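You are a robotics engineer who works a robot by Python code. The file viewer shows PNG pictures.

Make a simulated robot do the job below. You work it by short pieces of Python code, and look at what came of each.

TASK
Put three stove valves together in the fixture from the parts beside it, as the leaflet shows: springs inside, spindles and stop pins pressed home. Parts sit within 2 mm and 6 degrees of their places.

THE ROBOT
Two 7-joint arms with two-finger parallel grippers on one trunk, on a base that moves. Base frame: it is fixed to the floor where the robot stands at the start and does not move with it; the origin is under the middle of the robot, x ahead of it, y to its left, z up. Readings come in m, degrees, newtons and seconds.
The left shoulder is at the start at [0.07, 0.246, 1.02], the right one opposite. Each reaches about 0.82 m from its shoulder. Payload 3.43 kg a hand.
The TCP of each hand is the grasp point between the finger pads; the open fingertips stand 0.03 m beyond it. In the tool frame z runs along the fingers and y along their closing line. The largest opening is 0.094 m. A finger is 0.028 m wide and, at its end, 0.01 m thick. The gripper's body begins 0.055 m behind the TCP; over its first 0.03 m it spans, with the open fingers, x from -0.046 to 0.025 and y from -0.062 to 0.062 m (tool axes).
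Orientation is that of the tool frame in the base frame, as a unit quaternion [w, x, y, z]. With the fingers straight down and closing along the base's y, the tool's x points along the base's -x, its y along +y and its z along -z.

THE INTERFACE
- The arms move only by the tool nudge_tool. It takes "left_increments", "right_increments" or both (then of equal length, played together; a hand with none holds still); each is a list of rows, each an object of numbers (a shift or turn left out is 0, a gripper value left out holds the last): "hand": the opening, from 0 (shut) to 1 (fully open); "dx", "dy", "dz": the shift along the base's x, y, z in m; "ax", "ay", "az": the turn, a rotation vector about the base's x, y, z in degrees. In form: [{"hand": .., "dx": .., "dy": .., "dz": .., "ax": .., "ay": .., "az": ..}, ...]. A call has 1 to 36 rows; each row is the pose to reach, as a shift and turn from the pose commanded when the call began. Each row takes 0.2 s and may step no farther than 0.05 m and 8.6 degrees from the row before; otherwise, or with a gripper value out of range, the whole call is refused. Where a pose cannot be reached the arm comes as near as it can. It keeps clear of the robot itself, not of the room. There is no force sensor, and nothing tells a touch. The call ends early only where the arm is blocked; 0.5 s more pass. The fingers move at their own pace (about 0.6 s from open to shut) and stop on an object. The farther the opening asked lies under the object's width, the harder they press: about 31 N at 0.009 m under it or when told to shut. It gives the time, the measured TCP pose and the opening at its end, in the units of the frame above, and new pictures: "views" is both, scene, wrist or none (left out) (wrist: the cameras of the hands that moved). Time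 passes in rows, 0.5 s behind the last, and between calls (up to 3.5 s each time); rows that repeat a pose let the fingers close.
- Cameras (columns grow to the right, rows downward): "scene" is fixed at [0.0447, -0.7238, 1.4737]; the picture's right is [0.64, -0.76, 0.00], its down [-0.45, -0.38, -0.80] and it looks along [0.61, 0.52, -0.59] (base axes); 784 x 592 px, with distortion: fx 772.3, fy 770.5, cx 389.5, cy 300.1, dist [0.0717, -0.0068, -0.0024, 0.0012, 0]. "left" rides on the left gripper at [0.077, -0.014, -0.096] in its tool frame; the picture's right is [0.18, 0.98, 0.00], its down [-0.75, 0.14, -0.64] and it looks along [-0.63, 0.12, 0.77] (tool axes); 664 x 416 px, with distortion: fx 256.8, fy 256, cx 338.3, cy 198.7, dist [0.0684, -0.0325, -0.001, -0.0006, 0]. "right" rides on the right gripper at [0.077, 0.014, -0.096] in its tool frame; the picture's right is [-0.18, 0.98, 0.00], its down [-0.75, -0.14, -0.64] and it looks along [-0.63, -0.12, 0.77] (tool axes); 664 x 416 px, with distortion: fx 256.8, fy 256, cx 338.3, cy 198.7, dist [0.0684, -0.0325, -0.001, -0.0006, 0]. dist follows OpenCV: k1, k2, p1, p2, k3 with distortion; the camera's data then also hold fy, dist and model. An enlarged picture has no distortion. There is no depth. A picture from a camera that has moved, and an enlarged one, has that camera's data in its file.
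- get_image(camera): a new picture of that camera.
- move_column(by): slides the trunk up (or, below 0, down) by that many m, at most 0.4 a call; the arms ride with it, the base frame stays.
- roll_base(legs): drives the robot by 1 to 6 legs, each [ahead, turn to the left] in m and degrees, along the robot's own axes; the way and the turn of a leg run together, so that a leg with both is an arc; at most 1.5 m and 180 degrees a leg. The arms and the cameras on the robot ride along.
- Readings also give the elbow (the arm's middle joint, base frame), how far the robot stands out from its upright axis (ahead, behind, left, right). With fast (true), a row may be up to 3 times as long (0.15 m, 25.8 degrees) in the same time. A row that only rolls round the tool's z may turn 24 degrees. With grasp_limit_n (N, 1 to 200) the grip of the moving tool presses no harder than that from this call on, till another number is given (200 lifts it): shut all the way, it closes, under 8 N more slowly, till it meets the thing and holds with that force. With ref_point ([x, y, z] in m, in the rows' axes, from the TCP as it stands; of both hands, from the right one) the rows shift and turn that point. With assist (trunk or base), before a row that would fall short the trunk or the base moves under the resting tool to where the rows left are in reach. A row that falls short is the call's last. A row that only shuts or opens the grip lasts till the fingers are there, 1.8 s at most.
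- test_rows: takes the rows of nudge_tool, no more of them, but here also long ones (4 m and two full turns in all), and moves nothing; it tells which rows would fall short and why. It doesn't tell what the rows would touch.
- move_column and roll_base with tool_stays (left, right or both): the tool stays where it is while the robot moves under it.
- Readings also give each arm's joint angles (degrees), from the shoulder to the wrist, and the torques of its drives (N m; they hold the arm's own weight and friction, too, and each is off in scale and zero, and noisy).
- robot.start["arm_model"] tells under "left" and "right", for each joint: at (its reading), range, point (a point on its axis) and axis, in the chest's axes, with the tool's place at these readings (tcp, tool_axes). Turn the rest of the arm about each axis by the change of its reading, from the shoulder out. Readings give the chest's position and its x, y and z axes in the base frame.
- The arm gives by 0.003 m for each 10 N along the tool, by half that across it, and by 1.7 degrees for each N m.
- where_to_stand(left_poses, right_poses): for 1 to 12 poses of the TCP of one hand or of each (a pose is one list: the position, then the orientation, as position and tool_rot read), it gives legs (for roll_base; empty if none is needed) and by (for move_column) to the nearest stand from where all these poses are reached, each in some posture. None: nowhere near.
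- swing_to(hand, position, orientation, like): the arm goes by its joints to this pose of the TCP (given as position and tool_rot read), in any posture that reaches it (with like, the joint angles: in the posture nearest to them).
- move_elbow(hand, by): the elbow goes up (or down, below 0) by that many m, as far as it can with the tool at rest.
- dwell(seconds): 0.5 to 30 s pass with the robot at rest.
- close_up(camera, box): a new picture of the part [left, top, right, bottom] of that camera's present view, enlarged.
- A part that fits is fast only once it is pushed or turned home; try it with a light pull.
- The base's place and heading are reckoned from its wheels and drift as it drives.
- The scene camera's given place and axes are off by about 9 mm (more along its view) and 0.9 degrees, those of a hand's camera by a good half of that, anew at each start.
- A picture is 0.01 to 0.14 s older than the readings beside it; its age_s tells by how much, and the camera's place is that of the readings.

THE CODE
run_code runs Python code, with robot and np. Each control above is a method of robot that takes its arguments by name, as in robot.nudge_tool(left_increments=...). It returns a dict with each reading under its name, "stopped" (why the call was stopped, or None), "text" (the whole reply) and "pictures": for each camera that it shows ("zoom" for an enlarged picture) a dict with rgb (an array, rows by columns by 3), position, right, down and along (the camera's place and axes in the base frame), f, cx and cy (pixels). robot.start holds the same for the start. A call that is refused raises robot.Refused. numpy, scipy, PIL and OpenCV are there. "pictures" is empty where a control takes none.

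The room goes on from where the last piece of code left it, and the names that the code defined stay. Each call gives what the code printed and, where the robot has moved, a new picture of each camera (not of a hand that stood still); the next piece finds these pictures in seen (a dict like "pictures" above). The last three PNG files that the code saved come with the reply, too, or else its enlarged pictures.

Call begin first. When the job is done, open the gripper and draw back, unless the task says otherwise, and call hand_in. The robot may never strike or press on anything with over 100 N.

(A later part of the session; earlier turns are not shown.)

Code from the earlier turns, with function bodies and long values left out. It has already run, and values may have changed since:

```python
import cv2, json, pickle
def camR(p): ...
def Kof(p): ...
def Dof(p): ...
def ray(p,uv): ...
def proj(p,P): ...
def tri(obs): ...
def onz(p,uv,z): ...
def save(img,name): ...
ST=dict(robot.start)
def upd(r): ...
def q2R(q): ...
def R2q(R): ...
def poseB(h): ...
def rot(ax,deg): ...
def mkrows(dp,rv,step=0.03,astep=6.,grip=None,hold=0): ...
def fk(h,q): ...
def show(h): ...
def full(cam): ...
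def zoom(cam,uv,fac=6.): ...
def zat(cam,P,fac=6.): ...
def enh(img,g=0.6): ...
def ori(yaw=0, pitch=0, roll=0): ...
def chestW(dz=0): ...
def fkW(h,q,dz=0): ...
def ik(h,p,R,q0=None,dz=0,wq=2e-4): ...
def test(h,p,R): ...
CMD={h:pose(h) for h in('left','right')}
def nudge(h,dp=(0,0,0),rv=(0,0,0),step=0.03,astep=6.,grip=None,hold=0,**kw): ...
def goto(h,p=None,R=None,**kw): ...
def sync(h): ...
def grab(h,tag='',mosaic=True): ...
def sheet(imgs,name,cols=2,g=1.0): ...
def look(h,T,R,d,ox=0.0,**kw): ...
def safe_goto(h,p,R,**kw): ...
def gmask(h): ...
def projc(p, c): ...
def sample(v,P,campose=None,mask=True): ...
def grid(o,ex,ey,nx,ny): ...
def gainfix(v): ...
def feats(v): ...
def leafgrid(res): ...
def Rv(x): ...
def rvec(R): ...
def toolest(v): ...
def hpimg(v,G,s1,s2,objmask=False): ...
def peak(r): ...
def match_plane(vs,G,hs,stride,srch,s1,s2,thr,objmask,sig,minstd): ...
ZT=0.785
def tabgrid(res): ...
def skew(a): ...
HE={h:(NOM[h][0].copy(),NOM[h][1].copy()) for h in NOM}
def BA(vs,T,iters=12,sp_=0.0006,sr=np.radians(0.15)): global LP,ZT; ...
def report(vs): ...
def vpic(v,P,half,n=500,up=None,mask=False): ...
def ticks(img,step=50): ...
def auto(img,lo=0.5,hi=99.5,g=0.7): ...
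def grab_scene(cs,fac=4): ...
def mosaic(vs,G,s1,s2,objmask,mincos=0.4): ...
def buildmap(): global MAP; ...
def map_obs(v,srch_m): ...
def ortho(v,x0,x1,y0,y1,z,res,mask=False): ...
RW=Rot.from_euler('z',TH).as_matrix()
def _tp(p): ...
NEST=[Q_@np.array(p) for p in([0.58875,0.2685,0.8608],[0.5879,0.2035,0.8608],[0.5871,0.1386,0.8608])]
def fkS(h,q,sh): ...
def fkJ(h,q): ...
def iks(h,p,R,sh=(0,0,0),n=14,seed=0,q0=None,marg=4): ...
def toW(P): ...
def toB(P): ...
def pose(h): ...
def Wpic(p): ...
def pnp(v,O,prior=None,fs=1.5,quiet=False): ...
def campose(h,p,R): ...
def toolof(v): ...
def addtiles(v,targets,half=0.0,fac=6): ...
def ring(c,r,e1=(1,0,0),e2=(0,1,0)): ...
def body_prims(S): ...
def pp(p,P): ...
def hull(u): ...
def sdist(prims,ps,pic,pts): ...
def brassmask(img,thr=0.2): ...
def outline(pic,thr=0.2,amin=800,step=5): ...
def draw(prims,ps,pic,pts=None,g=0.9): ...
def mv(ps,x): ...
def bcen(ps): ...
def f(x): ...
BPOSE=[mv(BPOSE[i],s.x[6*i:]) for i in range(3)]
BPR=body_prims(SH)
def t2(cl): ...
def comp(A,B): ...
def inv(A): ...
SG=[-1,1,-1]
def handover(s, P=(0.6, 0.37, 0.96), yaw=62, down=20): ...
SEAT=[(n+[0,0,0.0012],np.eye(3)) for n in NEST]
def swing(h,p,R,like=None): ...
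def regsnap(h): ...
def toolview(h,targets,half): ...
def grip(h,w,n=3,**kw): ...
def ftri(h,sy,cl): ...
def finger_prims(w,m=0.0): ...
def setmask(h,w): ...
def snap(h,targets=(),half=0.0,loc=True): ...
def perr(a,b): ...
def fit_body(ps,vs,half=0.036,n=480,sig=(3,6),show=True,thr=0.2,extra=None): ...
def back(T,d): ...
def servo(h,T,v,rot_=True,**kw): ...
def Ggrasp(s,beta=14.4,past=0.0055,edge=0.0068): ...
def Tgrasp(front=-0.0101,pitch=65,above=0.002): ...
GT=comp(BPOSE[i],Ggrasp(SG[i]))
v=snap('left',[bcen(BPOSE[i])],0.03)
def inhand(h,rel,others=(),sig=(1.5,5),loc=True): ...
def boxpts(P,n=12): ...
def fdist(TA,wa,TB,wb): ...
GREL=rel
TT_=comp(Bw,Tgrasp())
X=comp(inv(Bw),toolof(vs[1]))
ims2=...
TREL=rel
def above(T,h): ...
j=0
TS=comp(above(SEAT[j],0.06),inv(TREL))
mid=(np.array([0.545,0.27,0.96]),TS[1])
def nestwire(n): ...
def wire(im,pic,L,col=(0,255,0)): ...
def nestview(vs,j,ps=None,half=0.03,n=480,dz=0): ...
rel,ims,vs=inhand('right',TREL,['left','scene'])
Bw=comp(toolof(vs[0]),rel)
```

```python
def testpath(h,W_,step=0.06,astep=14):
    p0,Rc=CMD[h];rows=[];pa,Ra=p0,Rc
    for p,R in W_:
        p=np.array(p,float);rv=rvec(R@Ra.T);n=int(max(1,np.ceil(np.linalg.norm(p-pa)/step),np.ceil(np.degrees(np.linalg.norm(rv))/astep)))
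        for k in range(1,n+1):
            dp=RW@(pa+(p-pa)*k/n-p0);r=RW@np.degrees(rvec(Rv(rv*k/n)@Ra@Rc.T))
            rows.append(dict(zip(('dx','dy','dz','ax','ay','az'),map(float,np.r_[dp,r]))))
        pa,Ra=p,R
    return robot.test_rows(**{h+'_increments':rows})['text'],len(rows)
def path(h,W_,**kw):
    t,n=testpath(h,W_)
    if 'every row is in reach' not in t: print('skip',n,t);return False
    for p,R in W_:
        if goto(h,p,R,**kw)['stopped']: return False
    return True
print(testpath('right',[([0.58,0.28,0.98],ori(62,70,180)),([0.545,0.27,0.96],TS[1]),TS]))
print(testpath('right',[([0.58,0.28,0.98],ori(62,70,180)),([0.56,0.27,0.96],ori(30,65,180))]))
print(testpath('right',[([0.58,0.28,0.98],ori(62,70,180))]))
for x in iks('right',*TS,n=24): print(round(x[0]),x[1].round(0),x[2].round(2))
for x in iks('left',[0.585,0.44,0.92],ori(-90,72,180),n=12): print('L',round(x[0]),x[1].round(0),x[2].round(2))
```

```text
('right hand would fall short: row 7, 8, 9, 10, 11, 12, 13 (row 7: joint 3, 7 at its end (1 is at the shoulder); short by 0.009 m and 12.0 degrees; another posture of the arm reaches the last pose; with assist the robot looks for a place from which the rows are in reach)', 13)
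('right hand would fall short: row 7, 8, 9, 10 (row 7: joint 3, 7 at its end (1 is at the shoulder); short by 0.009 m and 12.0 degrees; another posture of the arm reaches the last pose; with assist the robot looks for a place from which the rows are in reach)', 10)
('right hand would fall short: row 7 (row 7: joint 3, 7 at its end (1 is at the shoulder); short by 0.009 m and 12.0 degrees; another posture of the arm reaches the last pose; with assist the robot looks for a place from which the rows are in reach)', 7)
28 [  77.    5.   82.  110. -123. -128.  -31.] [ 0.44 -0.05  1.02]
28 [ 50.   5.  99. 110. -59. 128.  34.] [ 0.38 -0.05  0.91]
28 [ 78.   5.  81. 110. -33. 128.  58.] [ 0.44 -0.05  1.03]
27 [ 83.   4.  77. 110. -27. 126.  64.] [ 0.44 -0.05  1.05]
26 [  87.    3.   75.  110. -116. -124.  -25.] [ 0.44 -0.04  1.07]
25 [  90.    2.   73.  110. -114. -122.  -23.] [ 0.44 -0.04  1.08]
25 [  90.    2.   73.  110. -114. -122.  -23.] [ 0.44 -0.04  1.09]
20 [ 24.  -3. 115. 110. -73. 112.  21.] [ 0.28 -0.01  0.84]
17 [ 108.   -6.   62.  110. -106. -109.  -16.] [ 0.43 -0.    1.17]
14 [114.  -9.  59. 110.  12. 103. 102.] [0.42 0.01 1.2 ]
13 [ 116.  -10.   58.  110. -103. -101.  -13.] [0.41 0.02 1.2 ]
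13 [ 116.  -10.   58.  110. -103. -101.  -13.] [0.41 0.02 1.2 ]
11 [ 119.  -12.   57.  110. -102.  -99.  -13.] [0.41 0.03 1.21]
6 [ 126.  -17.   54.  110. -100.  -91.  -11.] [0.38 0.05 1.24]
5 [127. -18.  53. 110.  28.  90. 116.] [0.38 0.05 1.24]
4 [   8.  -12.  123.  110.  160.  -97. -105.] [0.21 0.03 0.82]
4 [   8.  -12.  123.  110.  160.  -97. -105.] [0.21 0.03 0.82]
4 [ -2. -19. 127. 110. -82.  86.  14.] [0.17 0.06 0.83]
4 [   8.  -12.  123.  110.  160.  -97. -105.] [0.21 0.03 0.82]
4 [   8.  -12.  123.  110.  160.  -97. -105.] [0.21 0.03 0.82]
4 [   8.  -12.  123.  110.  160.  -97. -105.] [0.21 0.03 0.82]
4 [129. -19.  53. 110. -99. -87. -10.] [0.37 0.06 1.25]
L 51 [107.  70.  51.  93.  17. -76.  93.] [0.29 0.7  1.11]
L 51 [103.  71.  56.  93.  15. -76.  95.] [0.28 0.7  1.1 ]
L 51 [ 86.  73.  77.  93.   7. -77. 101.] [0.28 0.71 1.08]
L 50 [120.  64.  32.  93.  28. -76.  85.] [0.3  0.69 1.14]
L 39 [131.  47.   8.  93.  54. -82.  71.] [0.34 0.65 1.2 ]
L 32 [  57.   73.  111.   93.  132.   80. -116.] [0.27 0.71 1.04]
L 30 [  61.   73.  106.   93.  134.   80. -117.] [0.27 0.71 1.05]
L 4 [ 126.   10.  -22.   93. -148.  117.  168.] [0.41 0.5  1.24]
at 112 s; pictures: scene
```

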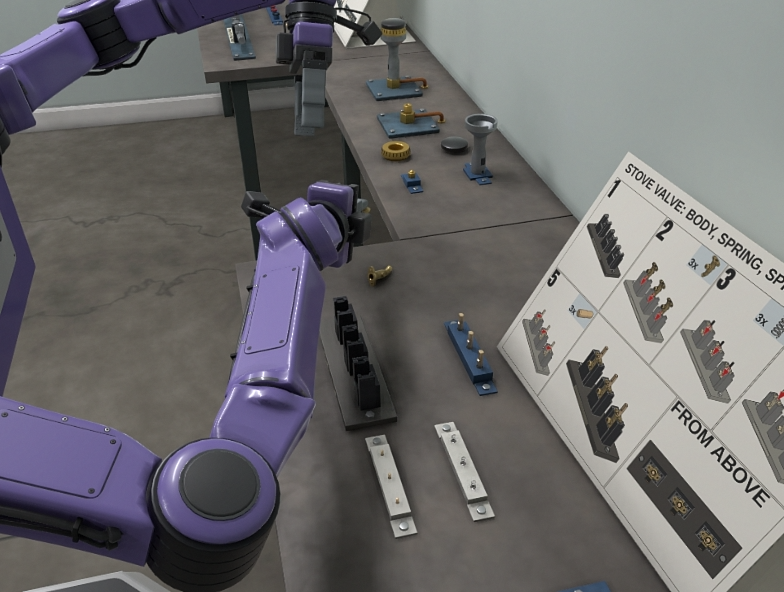

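```python
def swingpath(h,q1,n=9):
    q0=np.array(ST[h+'_joint angles'])
    for s in np.linspace(0,1,n):
        p,R,pts=fkW(h,q0+(np.array(q1)-q0)*s);print('  tip',(p+0.03*R[:,2]).round(2),'cam',(p+R@HE[h][0]).round(2),'wrist',pts[5].round(2),'elb',pts[3].round(2))
def near(h,p,R,like):
    s=iks(h,p,R,n=10,q0=like);s.sort(key=lambda x:np.abs(x[1]-like).sum());return s[0][1]
LA=(np.array([0.585,0.56,1.0]),ori(-90,72,180));ql=near('left',*LA,np.array([110,75,50,85,17,-76,90]));print(ql);swingpath('left',ql)
RA=(np.array([0.55,0.22,1.0]),TS[1]);qr=near('right',*RA,np.array([85,15,85,115,-20,125,60]));print(qr);swingpath('right',qr)
```

```text
[ 117.4227   76.2721   50.6334   79.043    23.7114 -103.8699  112.1926]
  tip [0.59 0.47 1.03] cam [0.68 0.53 1.11] wrist [0.62 0.57 1.21] elb [0.32 0.68 1.12]
  tip [0.58 0.47 1.02] cam [0.66 0.57 1.08] wrist [0.63 0.59 1.2 ] elb [0.31 0.69 1.12]
  tip [0.58 0.47 1.01] cam [0.62 0.6  1.06] wrist [0.63 0.61 1.18] elb [0.31 0.69 1.12]
  tip [0.57 0.48 1.01] cam [0.58 0.61 1.05] wrist [0.63 0.63 1.16] elb [0.3  0.7  1.12]
  tip [0.57 0.48 1.01] cam [0.54 0.61 1.06] wrist [0.62 0.65 1.14] elb [0.29 0.7  1.12]
  tip [0.57 0.49 1.  ] cam [0.53 0.61 1.08] wrist [0.62 0.67 1.12] elb [0.28 0.7  1.12]
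  tip [0.58 0.5  1.  ] cam [0.53 0.6  1.1 ] wrist [0.61 0.7  1.1 ] elb [0.27 0.71 1.12]
  tip [0.58 0.52 1.  ] cam [0.56 0.6  1.11] wrist [0.6  0.72 1.08] elb [0.26 0.71 1.12]
  tip [0.58 0.53 0.99] cam [0.6  0.63 1.1 ] wrist [0.58 0.74 1.06] elb [0.26 0.72 1.12]
[ 91.6331  16.6283  86.8532 122.9676 -18.9514 128.018   55.7945]
  tip [0.63 0.35 0.96] cam [0.51 0.29 1.02] wrist [0.53 0.17 1.03] elb [ 0.41 -0.14  1.  ]
  tip [0.56 0.4  1.03] cam [0.47 0.29 1.07] wrist [0.51 0.18 1.04] elb [ 0.42 -0.14  1.01]
  tip [0.52 0.41 1.1 ] cam [0.44 0.28 1.12] wrist [0.49 0.19 1.06] elb [ 0.42 -0.13  1.02]
  tip [0.51 0.39 1.16] cam [0.44 0.26 1.16] wrist [0.47 0.2  1.06] elb [ 0.43 -0.13  1.03]
  tip [0.54 0.37 1.2 ] cam [0.45 0.25 1.18] wrist [0.45 0.21 1.07] elb [ 0.43 -0.13  1.05]
  tip [0.58 0.34 1.19] cam [0.47 0.23 1.19] wrist [0.43 0.21 1.08] elb [ 0.43 -0.12  1.06]
  tip [0.61 0.31 1.14] cam [0.49 0.22 1.18] wrist [0.42 0.22 1.08] elb [ 0.44 -0.12  1.07]
  tip [0.61 0.27 1.07] cam [0.5  0.21 1.15] wrist [0.4  0.22 1.08] elb [ 0.44 -0.11  1.09]
  tip [0.58 0.22 0.99] cam [0.49 0.2  1.11] wrist [0.38 0.22 1.08] elb [ 0.44 -0.11  1.1 ]
at 112 s; pictures: none, as the robot has not moved
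```

```python
swing('left',*LA,like=ql);show('left')
swing('right',*RA,like=qr);show('right')
print(path('right',[TS],step=0.02));show('right');print(toW(ST['right_elbow']))
print(path('left',[([0.585,0.44,0.92],ori(-90,72,180))]));show('left')
rel,ims,vs=inhand('right',TREL,['left','scene']);print(perr(rel,TREL));Bw=comp(toolof(vs[0]),rel);print('body vs aim',perr(Bw,above(SEAT[j],0.06)))
sheet(ims+nestview(vs,j),'a.png',3)
```

```text
left p [0.5843 0.5609 0.9993] x [-0.003 -0.311  0.951] y [-1.     0.001 -0.003] z [-0.    -0.951 -0.311] w 0.0941 q [115.8, 75.8, 51.6, 78.5, 23.6, -103.7, 111.3]
Traceback (most recent call last):
  File "code42", line 3, in <module>
    swing('right',*RA,like=qr);show('right')
    ~~~~~^^^^^^^^^^^^^^^^^^^^^
  File "code28", line 6, in swing
    r=upd(robot.swing_to(hand=h,position=[float(x) for x in toB(p)],orientation=R2q(RW@R),**kw))
          ~~~~~~~~~~~~~~^^^^^^^^^^^^^^^^^^^^^^^^^^^^^^^^^^^^^^^^^^^^^^^^^^^^^^^^^^^^^^^^^^^^^^^
Refused: it found no way there; nothing moved
at 116 s; pictures: scene, left
```

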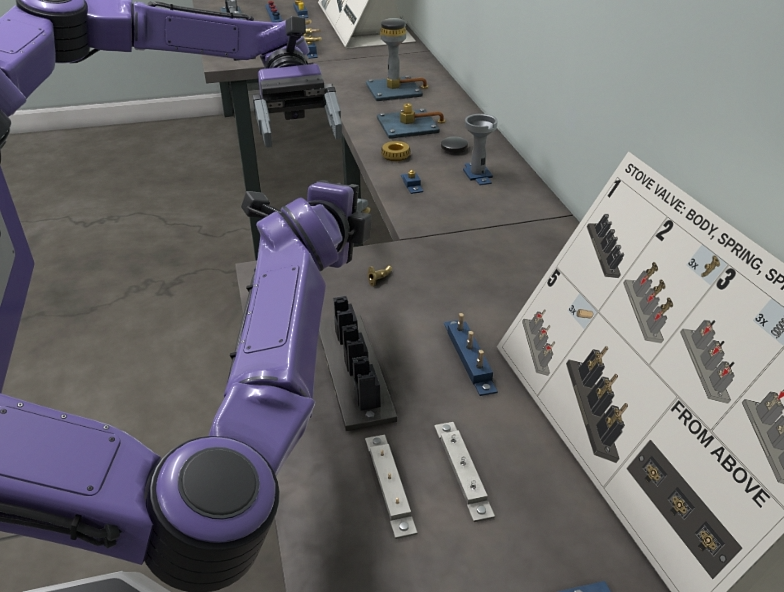

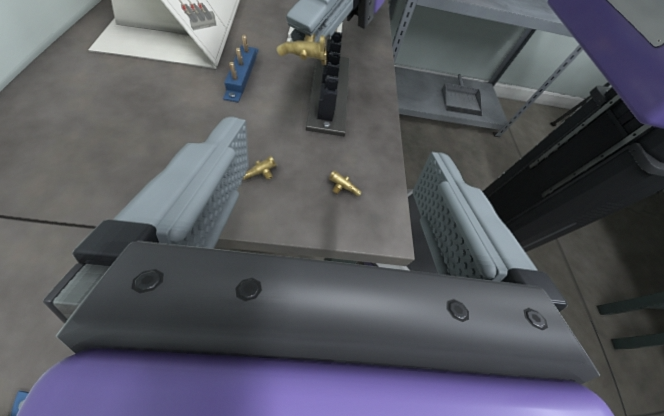

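```python
RA=(np.array([0.585,0.26,1.02]),CMD['right'][1]);qr=near('right',*RA,np.array([80,30,100,110,35,35,-40]));print(qr);swingpath('right',qr,6)
swing('right',*RA,like=qr);show('right')
print(path('right',[([0.55,0.26,0.97],TS[1]),TS],step=0.02,astep=5));show('right');print(toW(ST['right_elbow']))
```

```text
[ 84.652   39.331   92.738  117.0074  42.4078  29.9959 -57.5022]
  tip [0.63 0.35 0.96] cam [0.51 0.29 1.02] wrist [0.53 0.17 1.03] elb [ 0.41 -0.14  1.  ]
  tip [0.57 0.37 1.  ] cam [0.47 0.27 1.04] wrist [0.52 0.16 1.04] elb [ 0.41 -0.16  1.02]
  tip [0.55 0.36 1.05] cam [0.46 0.25 1.07] wrist [0.52 0.15 1.05] elb [ 0.41 -0.17  1.03]
  tip [0.58 0.34 1.08] cam [0.47 0.24 1.09] wrist [0.51 0.13 1.06] elb [ 0.4  -0.19  1.05]
  tip [0.61 0.31 1.06] cam [0.48 0.23 1.09] wrist [0.5  0.12 1.07] elb [ 0.4  -0.2   1.06]
  tip [0.6  0.28 1.01] cam [0.48 0.22 1.07] wrist [0.5  0.1  1.08] elb [ 0.39 -0.21  1.08]
right p [0.585  0.2588 1.02  ] x [-0.868  0.495  0.029] y [0.187 0.272 0.944] z [ 0.459  0.825 -0.329] w 0.0083 q [89.0, 39.4, 89.2, 117.0, 42.3, 27.8, -53.2]
True
right p [0.5419 0.2759 0.9087] x [ 0.432 -0.031  0.902] y [-0.014 -1.    -0.028] z [ 0.902 -0.    -0.432] w 0.0083 q [35.7, 1.5, 108.4, 110.0, -67.5, 119.8, 25.9]
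[ 0.33   -0.0331  0.8658]
at 127 s; pictures: scene, right
```

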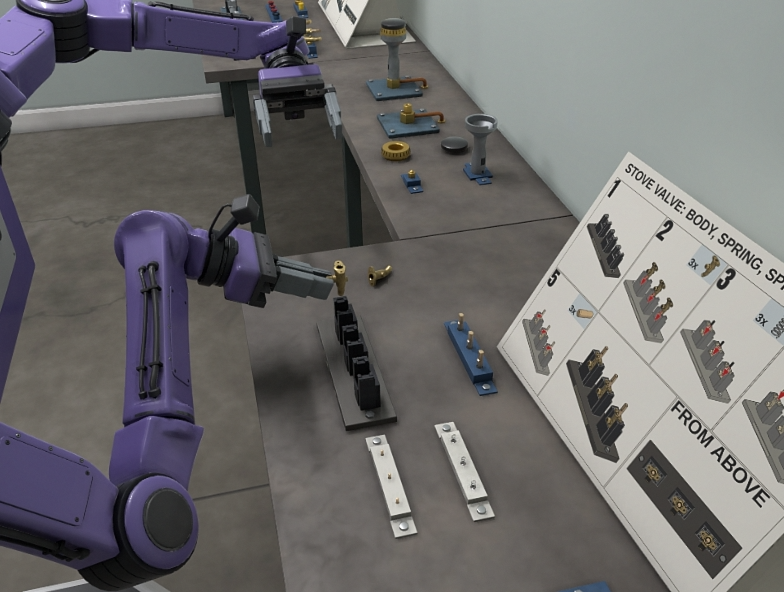

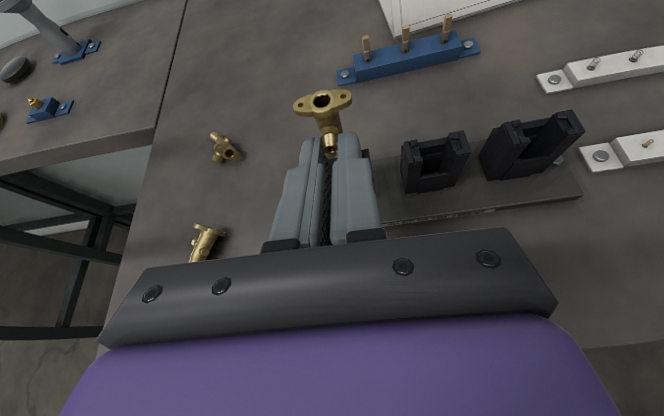

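```python
r=upd(robot.move_elbow(hand='right',by=0.12));show('right');print(toW(ST['right_elbow']))
print(path('left',[([0.585,0.44,0.92],ori(-90,72,180))]));show('left');print(toW(ST['left_elbow']))
rel,ims,vs=inhand('right',TREL,['left','scene']);print(perr(rel,TREL));Bw=comp(toolof(vs[0]),rel);print('body vs aim',perr(Bw,above(SEAT[j],0.06)))
sheet(ims+nestview(vs,j),'a.png',3)
```

```text
right p [0.5424 0.2759 0.9087] x [ 0.431 -0.033  0.902] y [-0.011 -0.999 -0.032] z [ 0.902  0.003 -0.431] w 0.0083 q [66.9, 6.1, 87.7, 110.0, -44.0, 128.9, 48.1]
[ 0.4198 -0.0565  0.9796]
True
left p [0.5841 0.4394 0.9187] x [-0.003 -0.311  0.95 ] y [-1.     0.006 -0.001] z [-0.005 -0.95  -0.311] w 0.0941 q [109.5, 68.1, 46.2, 92.2, 19.5, -75.6, 90.8]
[0.2901 0.6988 1.1199]
  pnp right shift [-0.57 -0.45 -1.55] [ 0.1  -0.03 -0.  ] [(1, 1.624), (182, 0.27)]
  pnp left shift [-0.71  0.94 -0.12] [-0.02 -0.08  0.04] [(2, 0.044), (148, 0.236)]
  body fit [ 0.14 -0.05  0.3   0.57 -0.35 -0.05] med 0.157 [215, 226, 206]
(array([ 0.28,  0.26, -0.13]), array([0.21, 0.34, 0.53]))
body vs aim (array([-0.04, -0.33, -0.69]), array([ 0.63, -0.33, -0.04]))
at 130 s; pictures: scene, left, a.png
```

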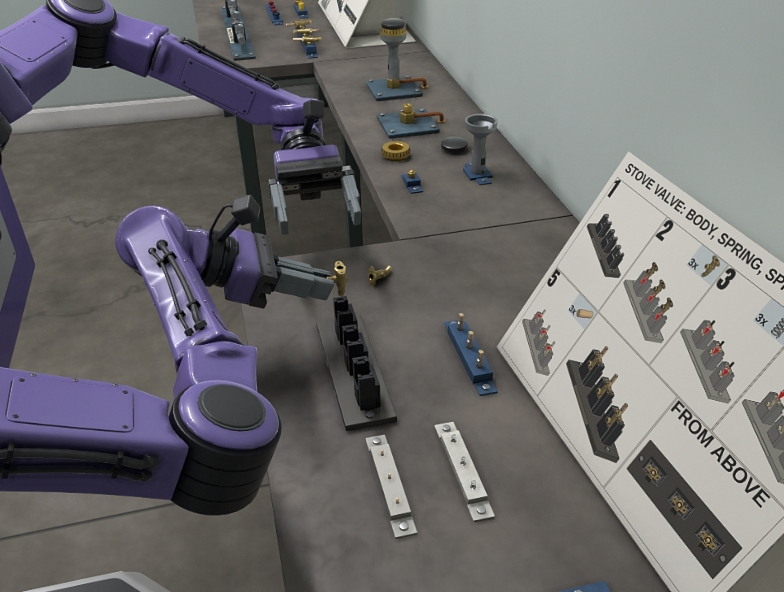

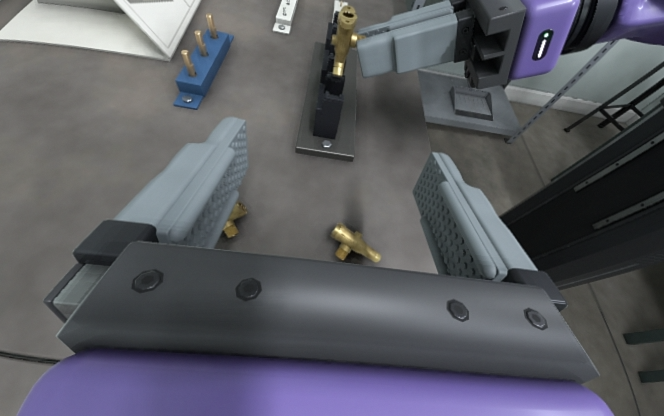

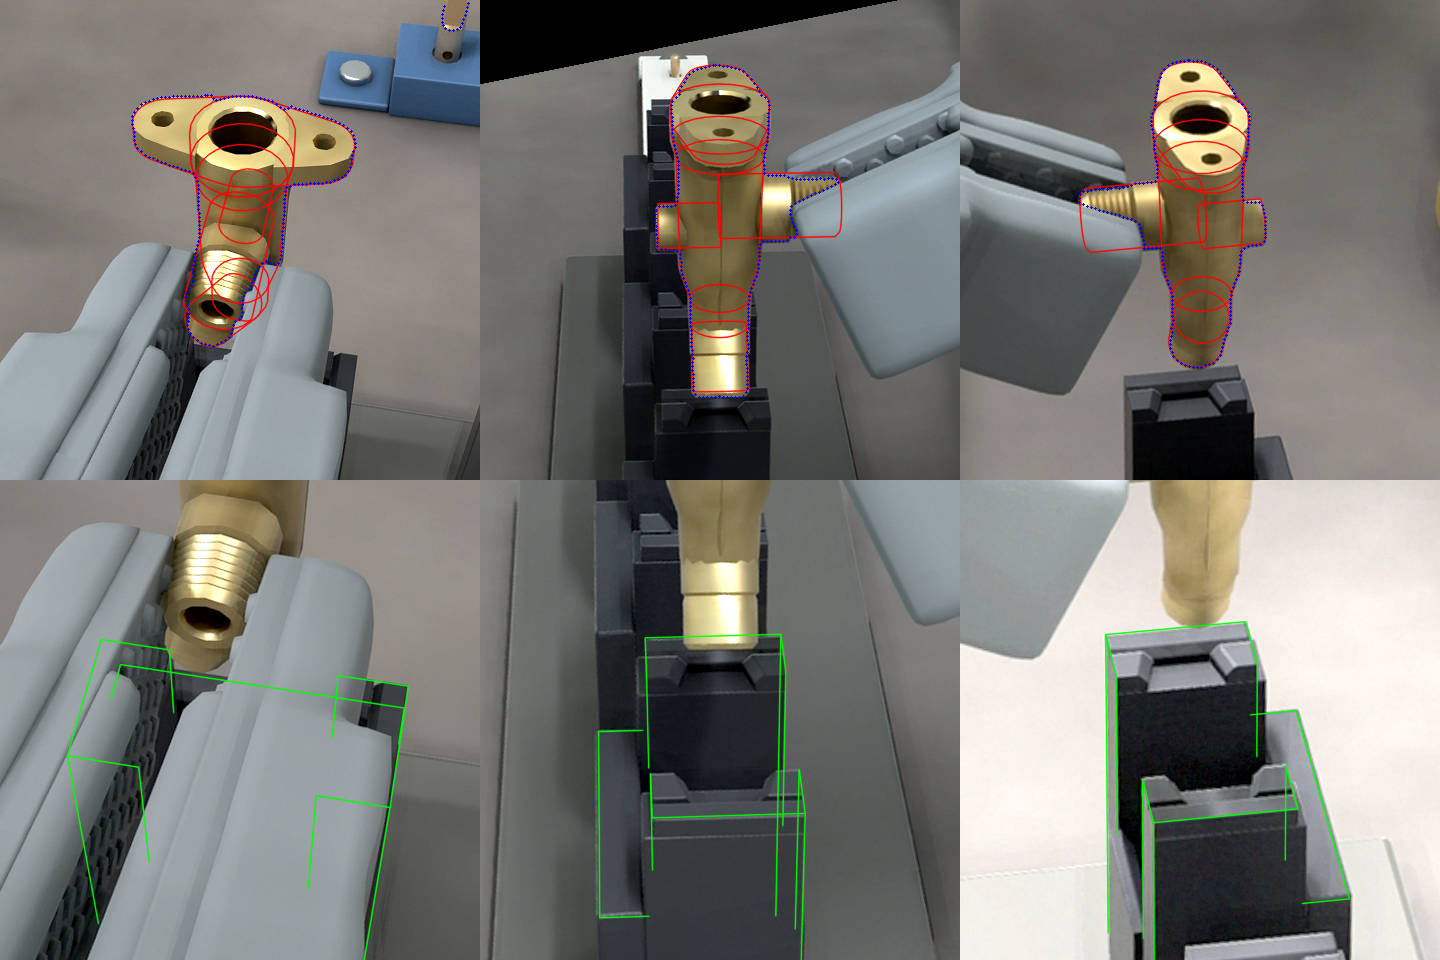

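```python
def body_step(j,hgt,step=0.008):
    global TREL,Bw,vs,ims
    aim=above(SEAT[j],hgt);T=comp(aim,inv(TREL));servo('right',T,vs[0],step=step)
    TREL,ims,vs=inhand('right',TREL,['left','scene']);Bw=comp(toolof(vs[0]),TREL);print('body vs aim',hgt,perr(Bw,aim),'elbow',toW(ST['right_elbow']).round(2))
TREL=rel
body_step(j,0.025);body_step(j,0.004)
sheet(ims+nestview(vs,j,half=0.024),'a.png',3)
```

```text
servo err [ -0.04   0.15 -34.06] [-0.63  0.33  0.04]
  pnp right shift [-2.29 -0.4  -0.58] [ 0.07 -0.09  0.02] [(1, 2.226), (138, 0.206)]
  pnp left shift [-0.81  0.75 -0.12] [ 0.02 -0.06 -0.04] [(3, 0.043), (188, 0.249)]
  body fit [ 0.05  0.01  0.21  0.06 -0.15 -0.08] med 0.167 [186, 185, 222]
body vs aim 0.025 (array([-0.61,  0.46,  1.33]), array([ 0.14, -0.36, -0.11])) elbow [ 0.41 -0.06  0.97]
  servo err [  0.52  -0.57 -22.06] [-0.14  0.36  0.11]
  pnp right shift [-1.91 -0.27  0.26] [ 0.04 -0.06  0.05] [(139, 0.224)]
  pnp left shift [-0.71  0.68 -0.05] [ 0.03 -0.04 -0.06] [(2, 0.071), (201, 0.224)]
  body fit [ 0.83  0.06 -0.07 -0.08 -1.97 -0.38] med 0.226 [167, 152, 144]
body vs aim 0.004 (array([-1.11,  0.68, -0.49]), array([-0.24, -1.79, -0.06])) elbow [ 0.4  -0.05  0.95]
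at 132 s; pictures: scene, right, a.png
```

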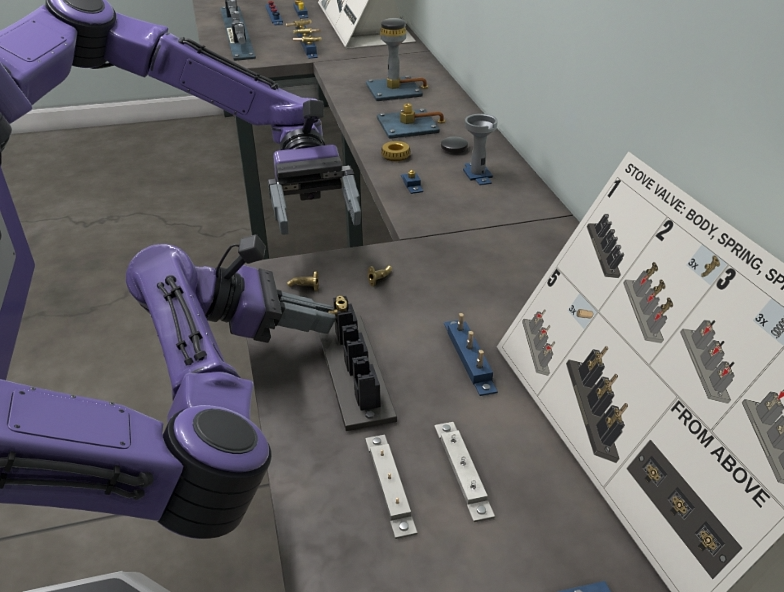

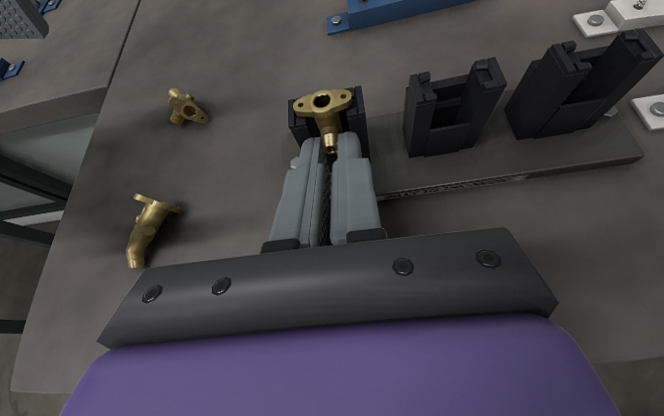

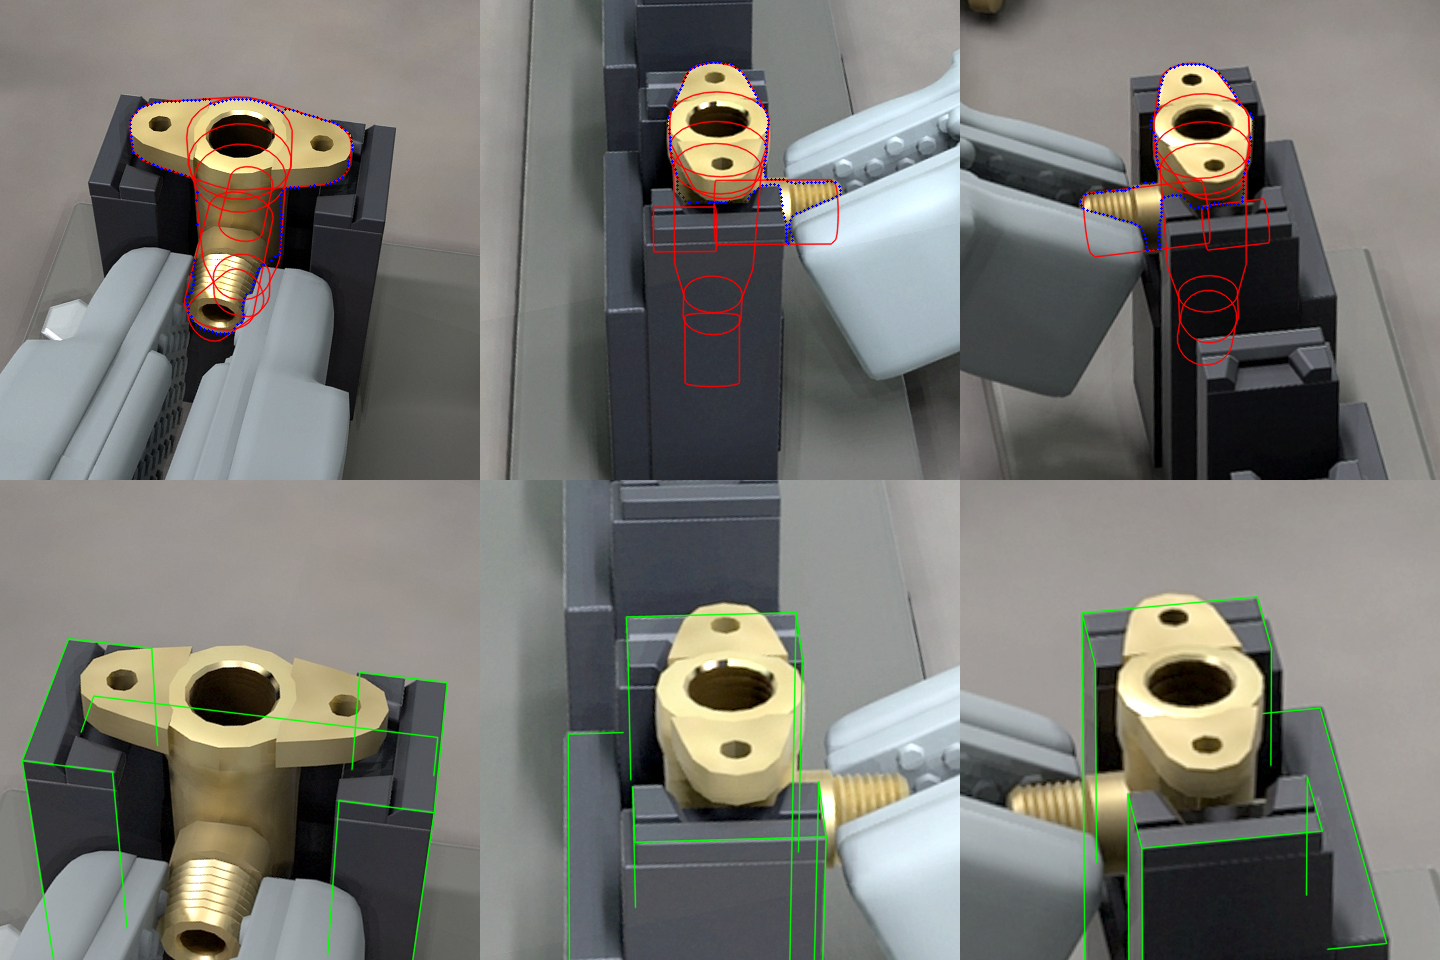

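```python
nudge('right',(0.0009,-0.0006,-0.001));nudge('right',(0,0,-0.0025))
TREL2,ims,vs=inhand('right',TREL,['left','scene'],sig=(1,1));Bw=comp(toolof(vs[0]),TREL2);print('body vs seat',perr(Bw,SEAT[j]))
sheet(ims+nestview(vs,j,half=0.024),'a.png',3)
```

```text
pnp right shift [-1.56 -0.51  0.22] [0.05 0.03 0.11] [(135, 0.233)]
  pnp left shift [-0.57  0.79 -0.19] [ 0.01 -0.04 -0.06] [(3, 0.048), (200, 0.235)]
  body fit [ 0.27  0.17  0.03  0.29 -0.69  0.47] med 0.272 [163, 120, 139]
body vs seat (array([ 0.27, -0.03,  0.23]), array([ 0.02, -2.39,  0.36]))
at 133 s; pictures: scene, right, a.png
```

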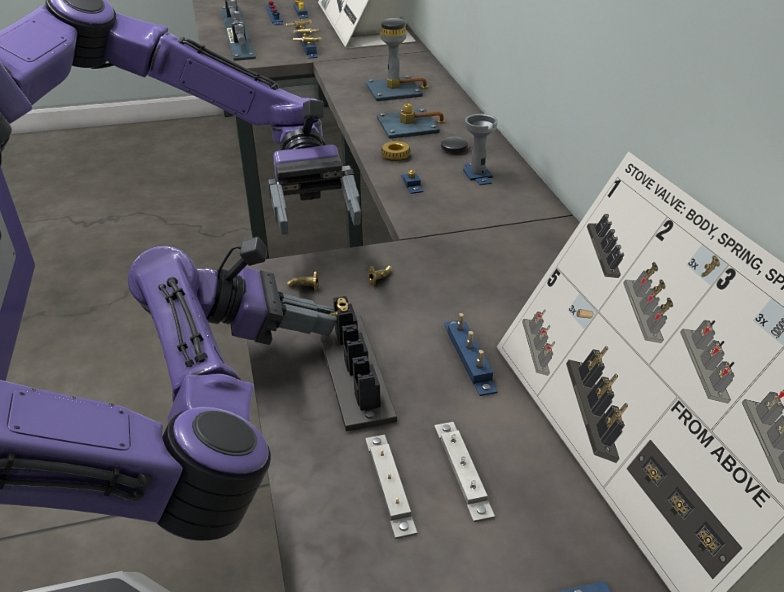

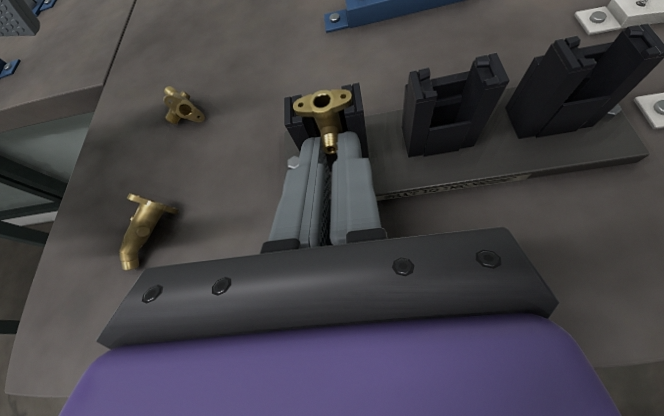

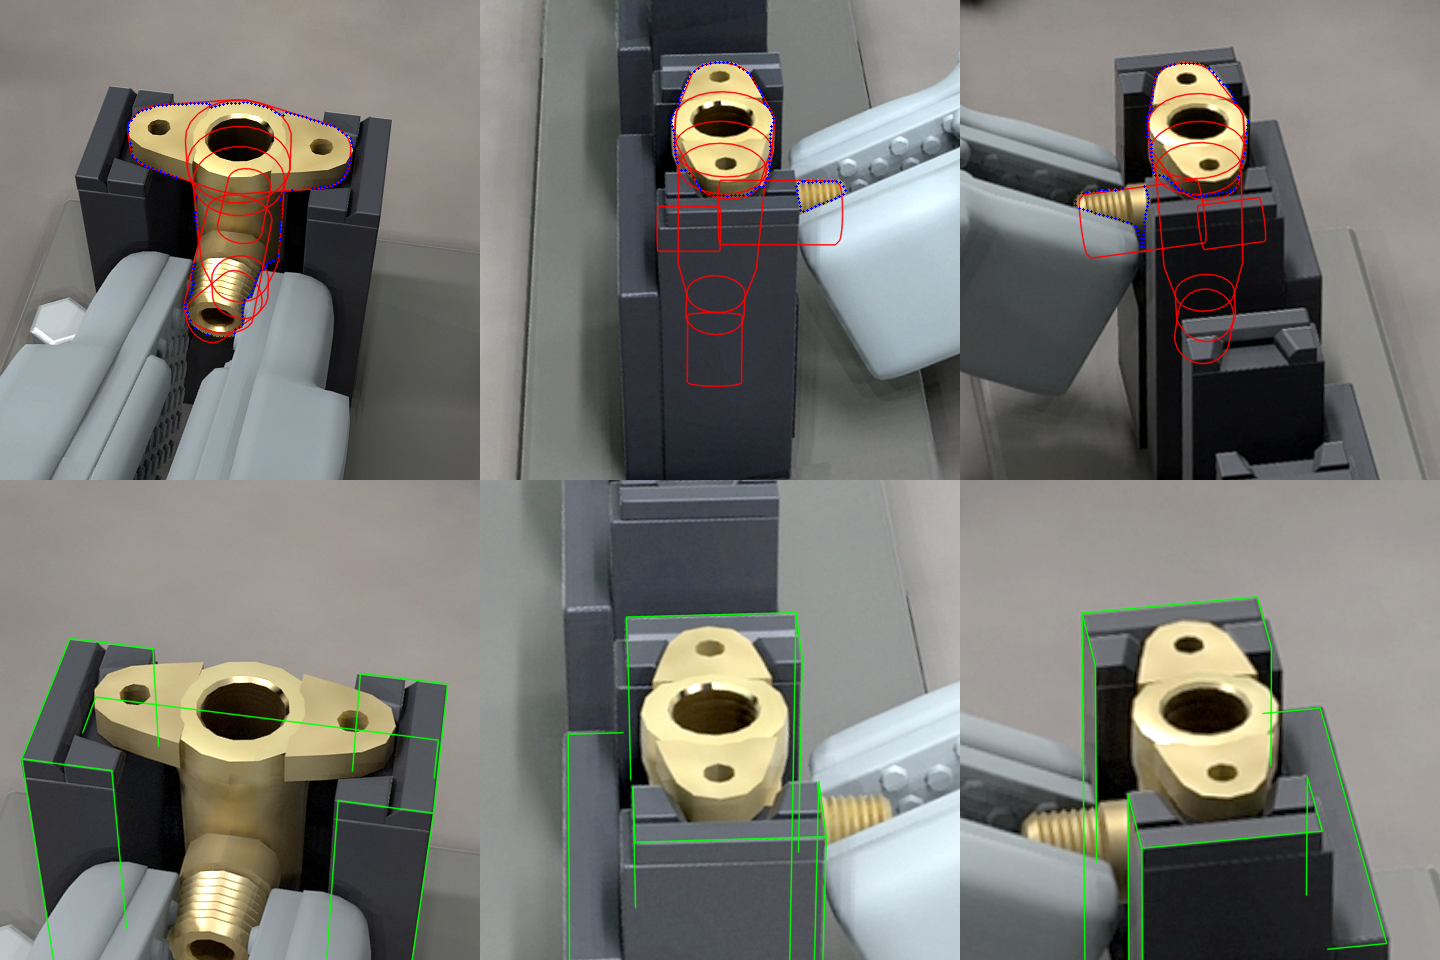

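```python
nudge('right',(-0.0003,0,-0.0003))
print(grip('right',0.018,n=3));nudge('right',(-0.02,0,0.004),step=0.006)
def check_body(j,cams=('right','left','scene')):
    global vs
    vs=[snap(h,[bcen(SEAT[j])+[0,0,0.008]],0.025) for h in cams];ps,ims=fit_body(SEAT[j],vs,sig=(1,1));print('seated',perr(ps,SEAT[j]));return ps,ims
ps,ims=check_body(j);sheet(ims+nestview(vs,j,half=0.024),'a.png',3)
```

```text
0.0179
  pnp right shift [-0.64 -0.71 -0.04] [ 0.09 -0.03  0.12] [(116, 0.249)]
  pnp left shift [-0.79  0.79 -0.05] [ 0.01 -0.05 -0.06] [(3, 0.039), (201, 0.264)]
  body fit [ 0.41  0.17 -0.23  0.23 -0.15  0.47] med 0.204 [161, 137, 137]
seated (array([ 0.36,  0.08, -0.23]), array([ 0.23, -0.15,  0.47]))
at 136 s; pictures: scene, right, a.png
```

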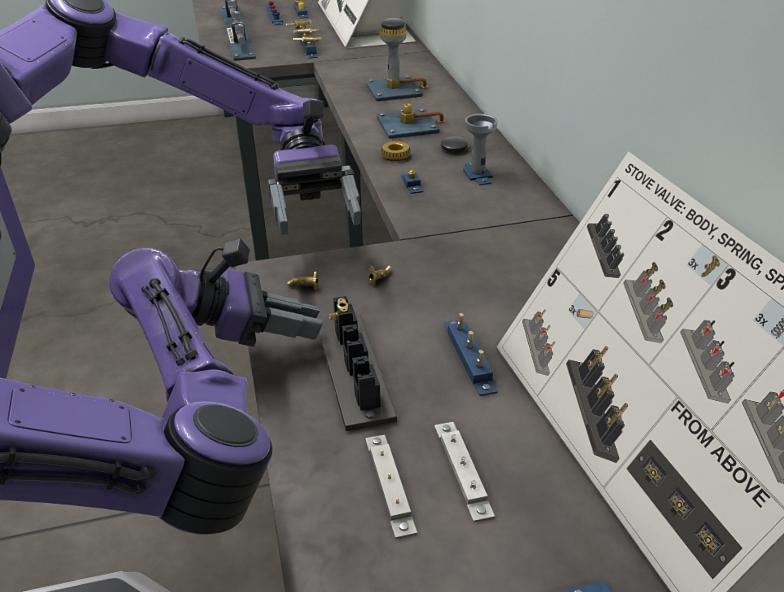

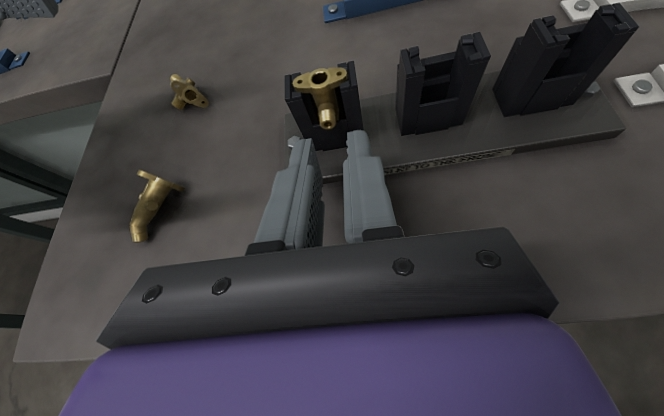

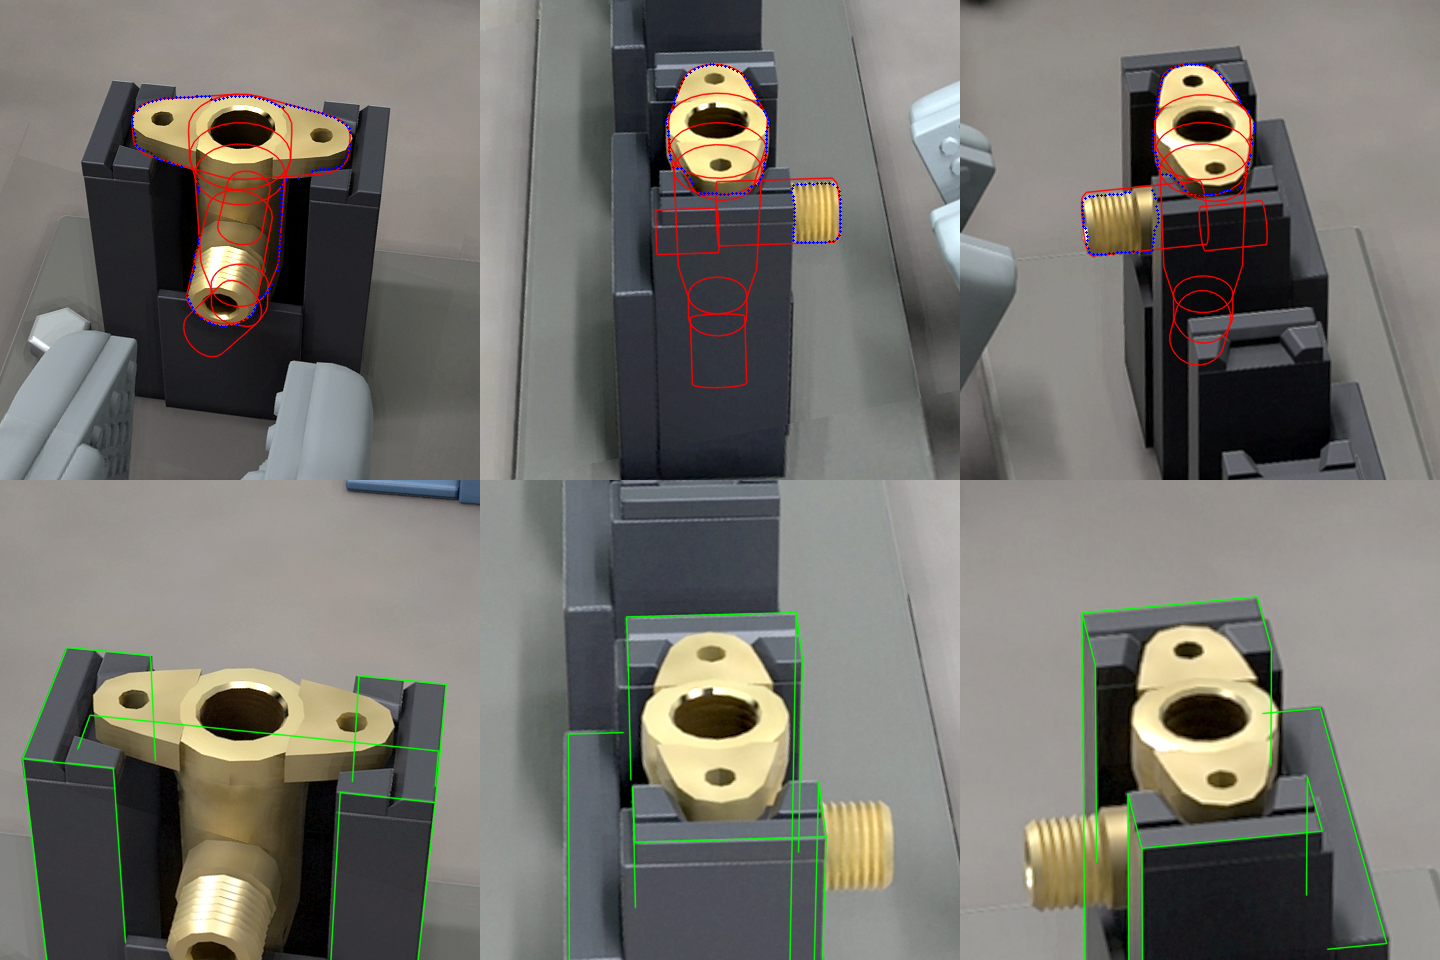

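```python
def elbow_up(h,z=1.0):
    e=toW(ST[h+'_elbow'])
    if e[2]<z-0.03: upd(robot.move_elbow(hand=h,by=float(z-e[2])))
    print(h,'elbow',toW(ST[h+'_elbow']).round(2))
def approach_body(i,via=()):
    global GT,v,vs
    GT=comp(BPOSE[i],Ggrasp(SG[i]))
    print('lowest finger point',min((P@GT[1].T+GT[0])[:,2].min() for P in finger_prims(0.025))-ZT)
    assert path('left',list(via)+[back(GT,0.09),back(GT,0.035)],grip=0.025/0.094);show('left')
    v=snap('left');servo('left',back(GT,0.004),v,step=0.01)
    v=snap('left');servo('left',GT,v,step=0.005)
    v=snap('left',[bcen(BPOSE[i])],0.03);vs=snap('scene',[bcen(BPOSE[i])],0.03)
    ps,ims=fit_body(BPOSE[i],[v,vs]);print(perr(ps,BPOSE[i]),'grasp err',perr(comp(inv(ps),toolof(v)),Ggrasp(SG[i])));sheet(ims,'a.png')
nudge('right',(-0.01,0,0.02),step=0.01);elbow_up('right',1.0)
print(path('right',[([0.52,0.18,0.97],ori(15,65,180))]));elbow_up('right',1.03)
i=0;approach_body(i,via=[([0.585,0.45,0.96],ori(-90,40,140))])
```

```text
right elbow [ 0.42 -0.05  0.99]
True
right elbow [ 0.39 -0.2   1.03]
lowest finger point 0.003049863081812987
left p [0.5756 0.4183 0.8717] x [-0.886  0.448 -0.122] y [ 0.464  0.856 -0.226] z [ 0.003 -0.257 -0.967] w 0.025 q [113.2, 58.7, 56.2, 107.5, -50.1, -74.8, 34.1]
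  pnp left shift [-0.66  0.08 -0.08] [0.12 0.06 0.08] [(31, 0.32)]
  servo err [  1.3   -7.17 -28.68] [-0.28 -0.22 -0.1 ]
  pnp left shift [-0.83  0.02 -0.63] [0.02 0.04 0.03] [(20, 0.518)]
  servo err [-0.31 -1.24 -4.11] [ 0.31  0.13 -0.1 ]
  pnp left shift [-0.75  0.05  0.19] [-0.11  0.04  0.07] [(27, 0.688)]
  body fit [-0.25  0.59  1.31  1.02  0.63 -0.26] med 0.11 [229, 0]
(array([-0.27,  0.45,  0.92]), array([ 1.02,  0.63, -0.26])) grasp err (array([-0.87, -0.44, -1.18]), array([ 1.11,  0.7 , -0.49]))
at 150 s; pictures: scene, right, left, a.png
```

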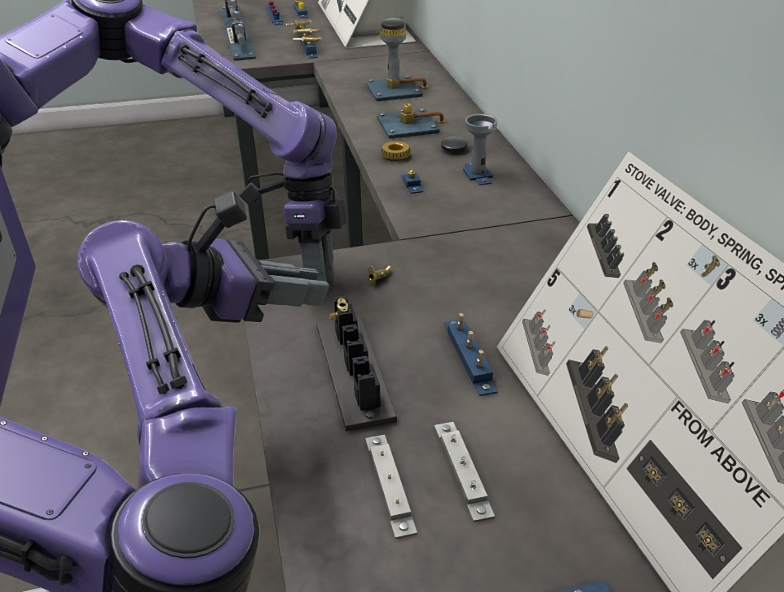

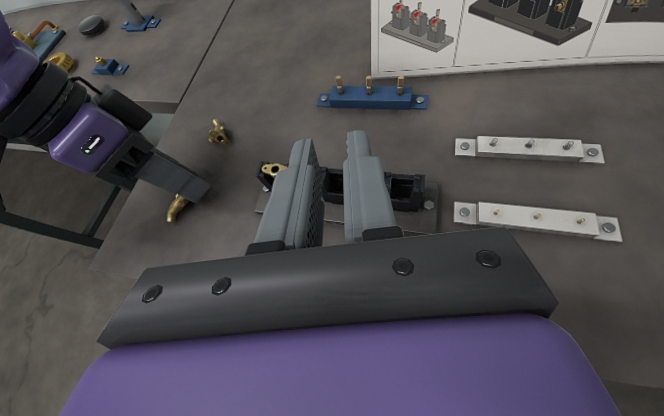

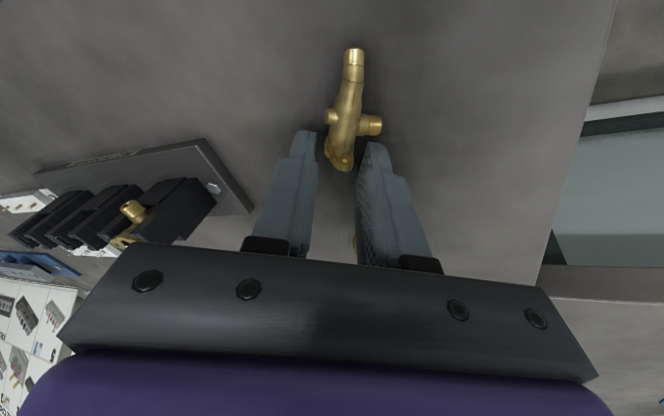

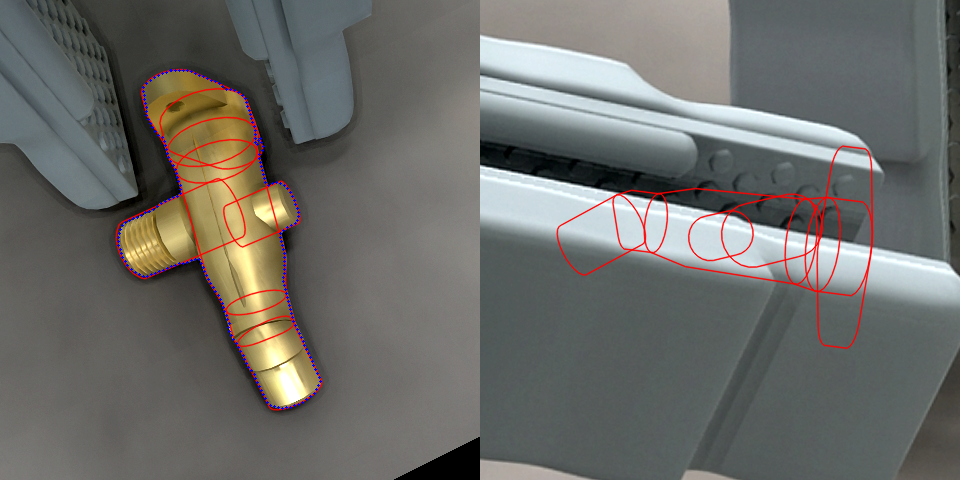

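```python
nudge('left',BPOSE[i][1]@np.array([0.0007,0,0.0011]))
print(grip('left',0,n=7,grasp_limit_n=25))
nudge('left',(0,0,0.02),step=0.005)
GREL=inv(Ggrasp(SG[i]));rel,ims,vs=inhand('left',GREL,['right']);print(perr(rel,GREL),ST['left_width']);GREL=rel
assert 0.012<ST['left_width']<0.015
nudge('left',(0.02,0.02,0.10),step=0.02)
HB=handover(SG[i]);GH=comp(HB,inv(GREL));TH_=comp(HB,Tgrasp())
Rm=Rv(0.5*rvec(GH[1]@CMD['left'][1].T))@CMD['left'][1];print(Rm[:,0])
print(testpath('left',[([0.60,0.44,0.99],ori(0,0,90)),GH]),testpath('left',[([0.60,0.44,0.99],ori(0,0,-90)),GH]),ori(0,0,90)[:,0])
print(testpath('right',[back(TH_,0.12),back(TH_,0.03)]));sheet(ims,'a.png')
```

```text
0.0133
  pnp left shift [-0.86 -0.22 -0.66] [0.08 0.   0.07] [(29, 0.435)]
  pnp right shift [-2.04 -0.25 -0.26] [ 0.03 -0.04 -0.08] [(41, 0.022), (258, 0.22)]
  body fit [-0.3   0.27 -0.23  1.79 -0.51 -0.04] med 0.154 [231, 151]
(array([0.42, 0.08, 0.32]), array([-1.81,  0.42,  0.18])) 0.0133
[ 0.2392  0.8702 -0.4307]
('every row is in reach', 12) ('every row is in reach', 16) [-0.  1.  0.]
('every row is in reach', 11)
at 156 s; pictures: scene, left, a.png
```

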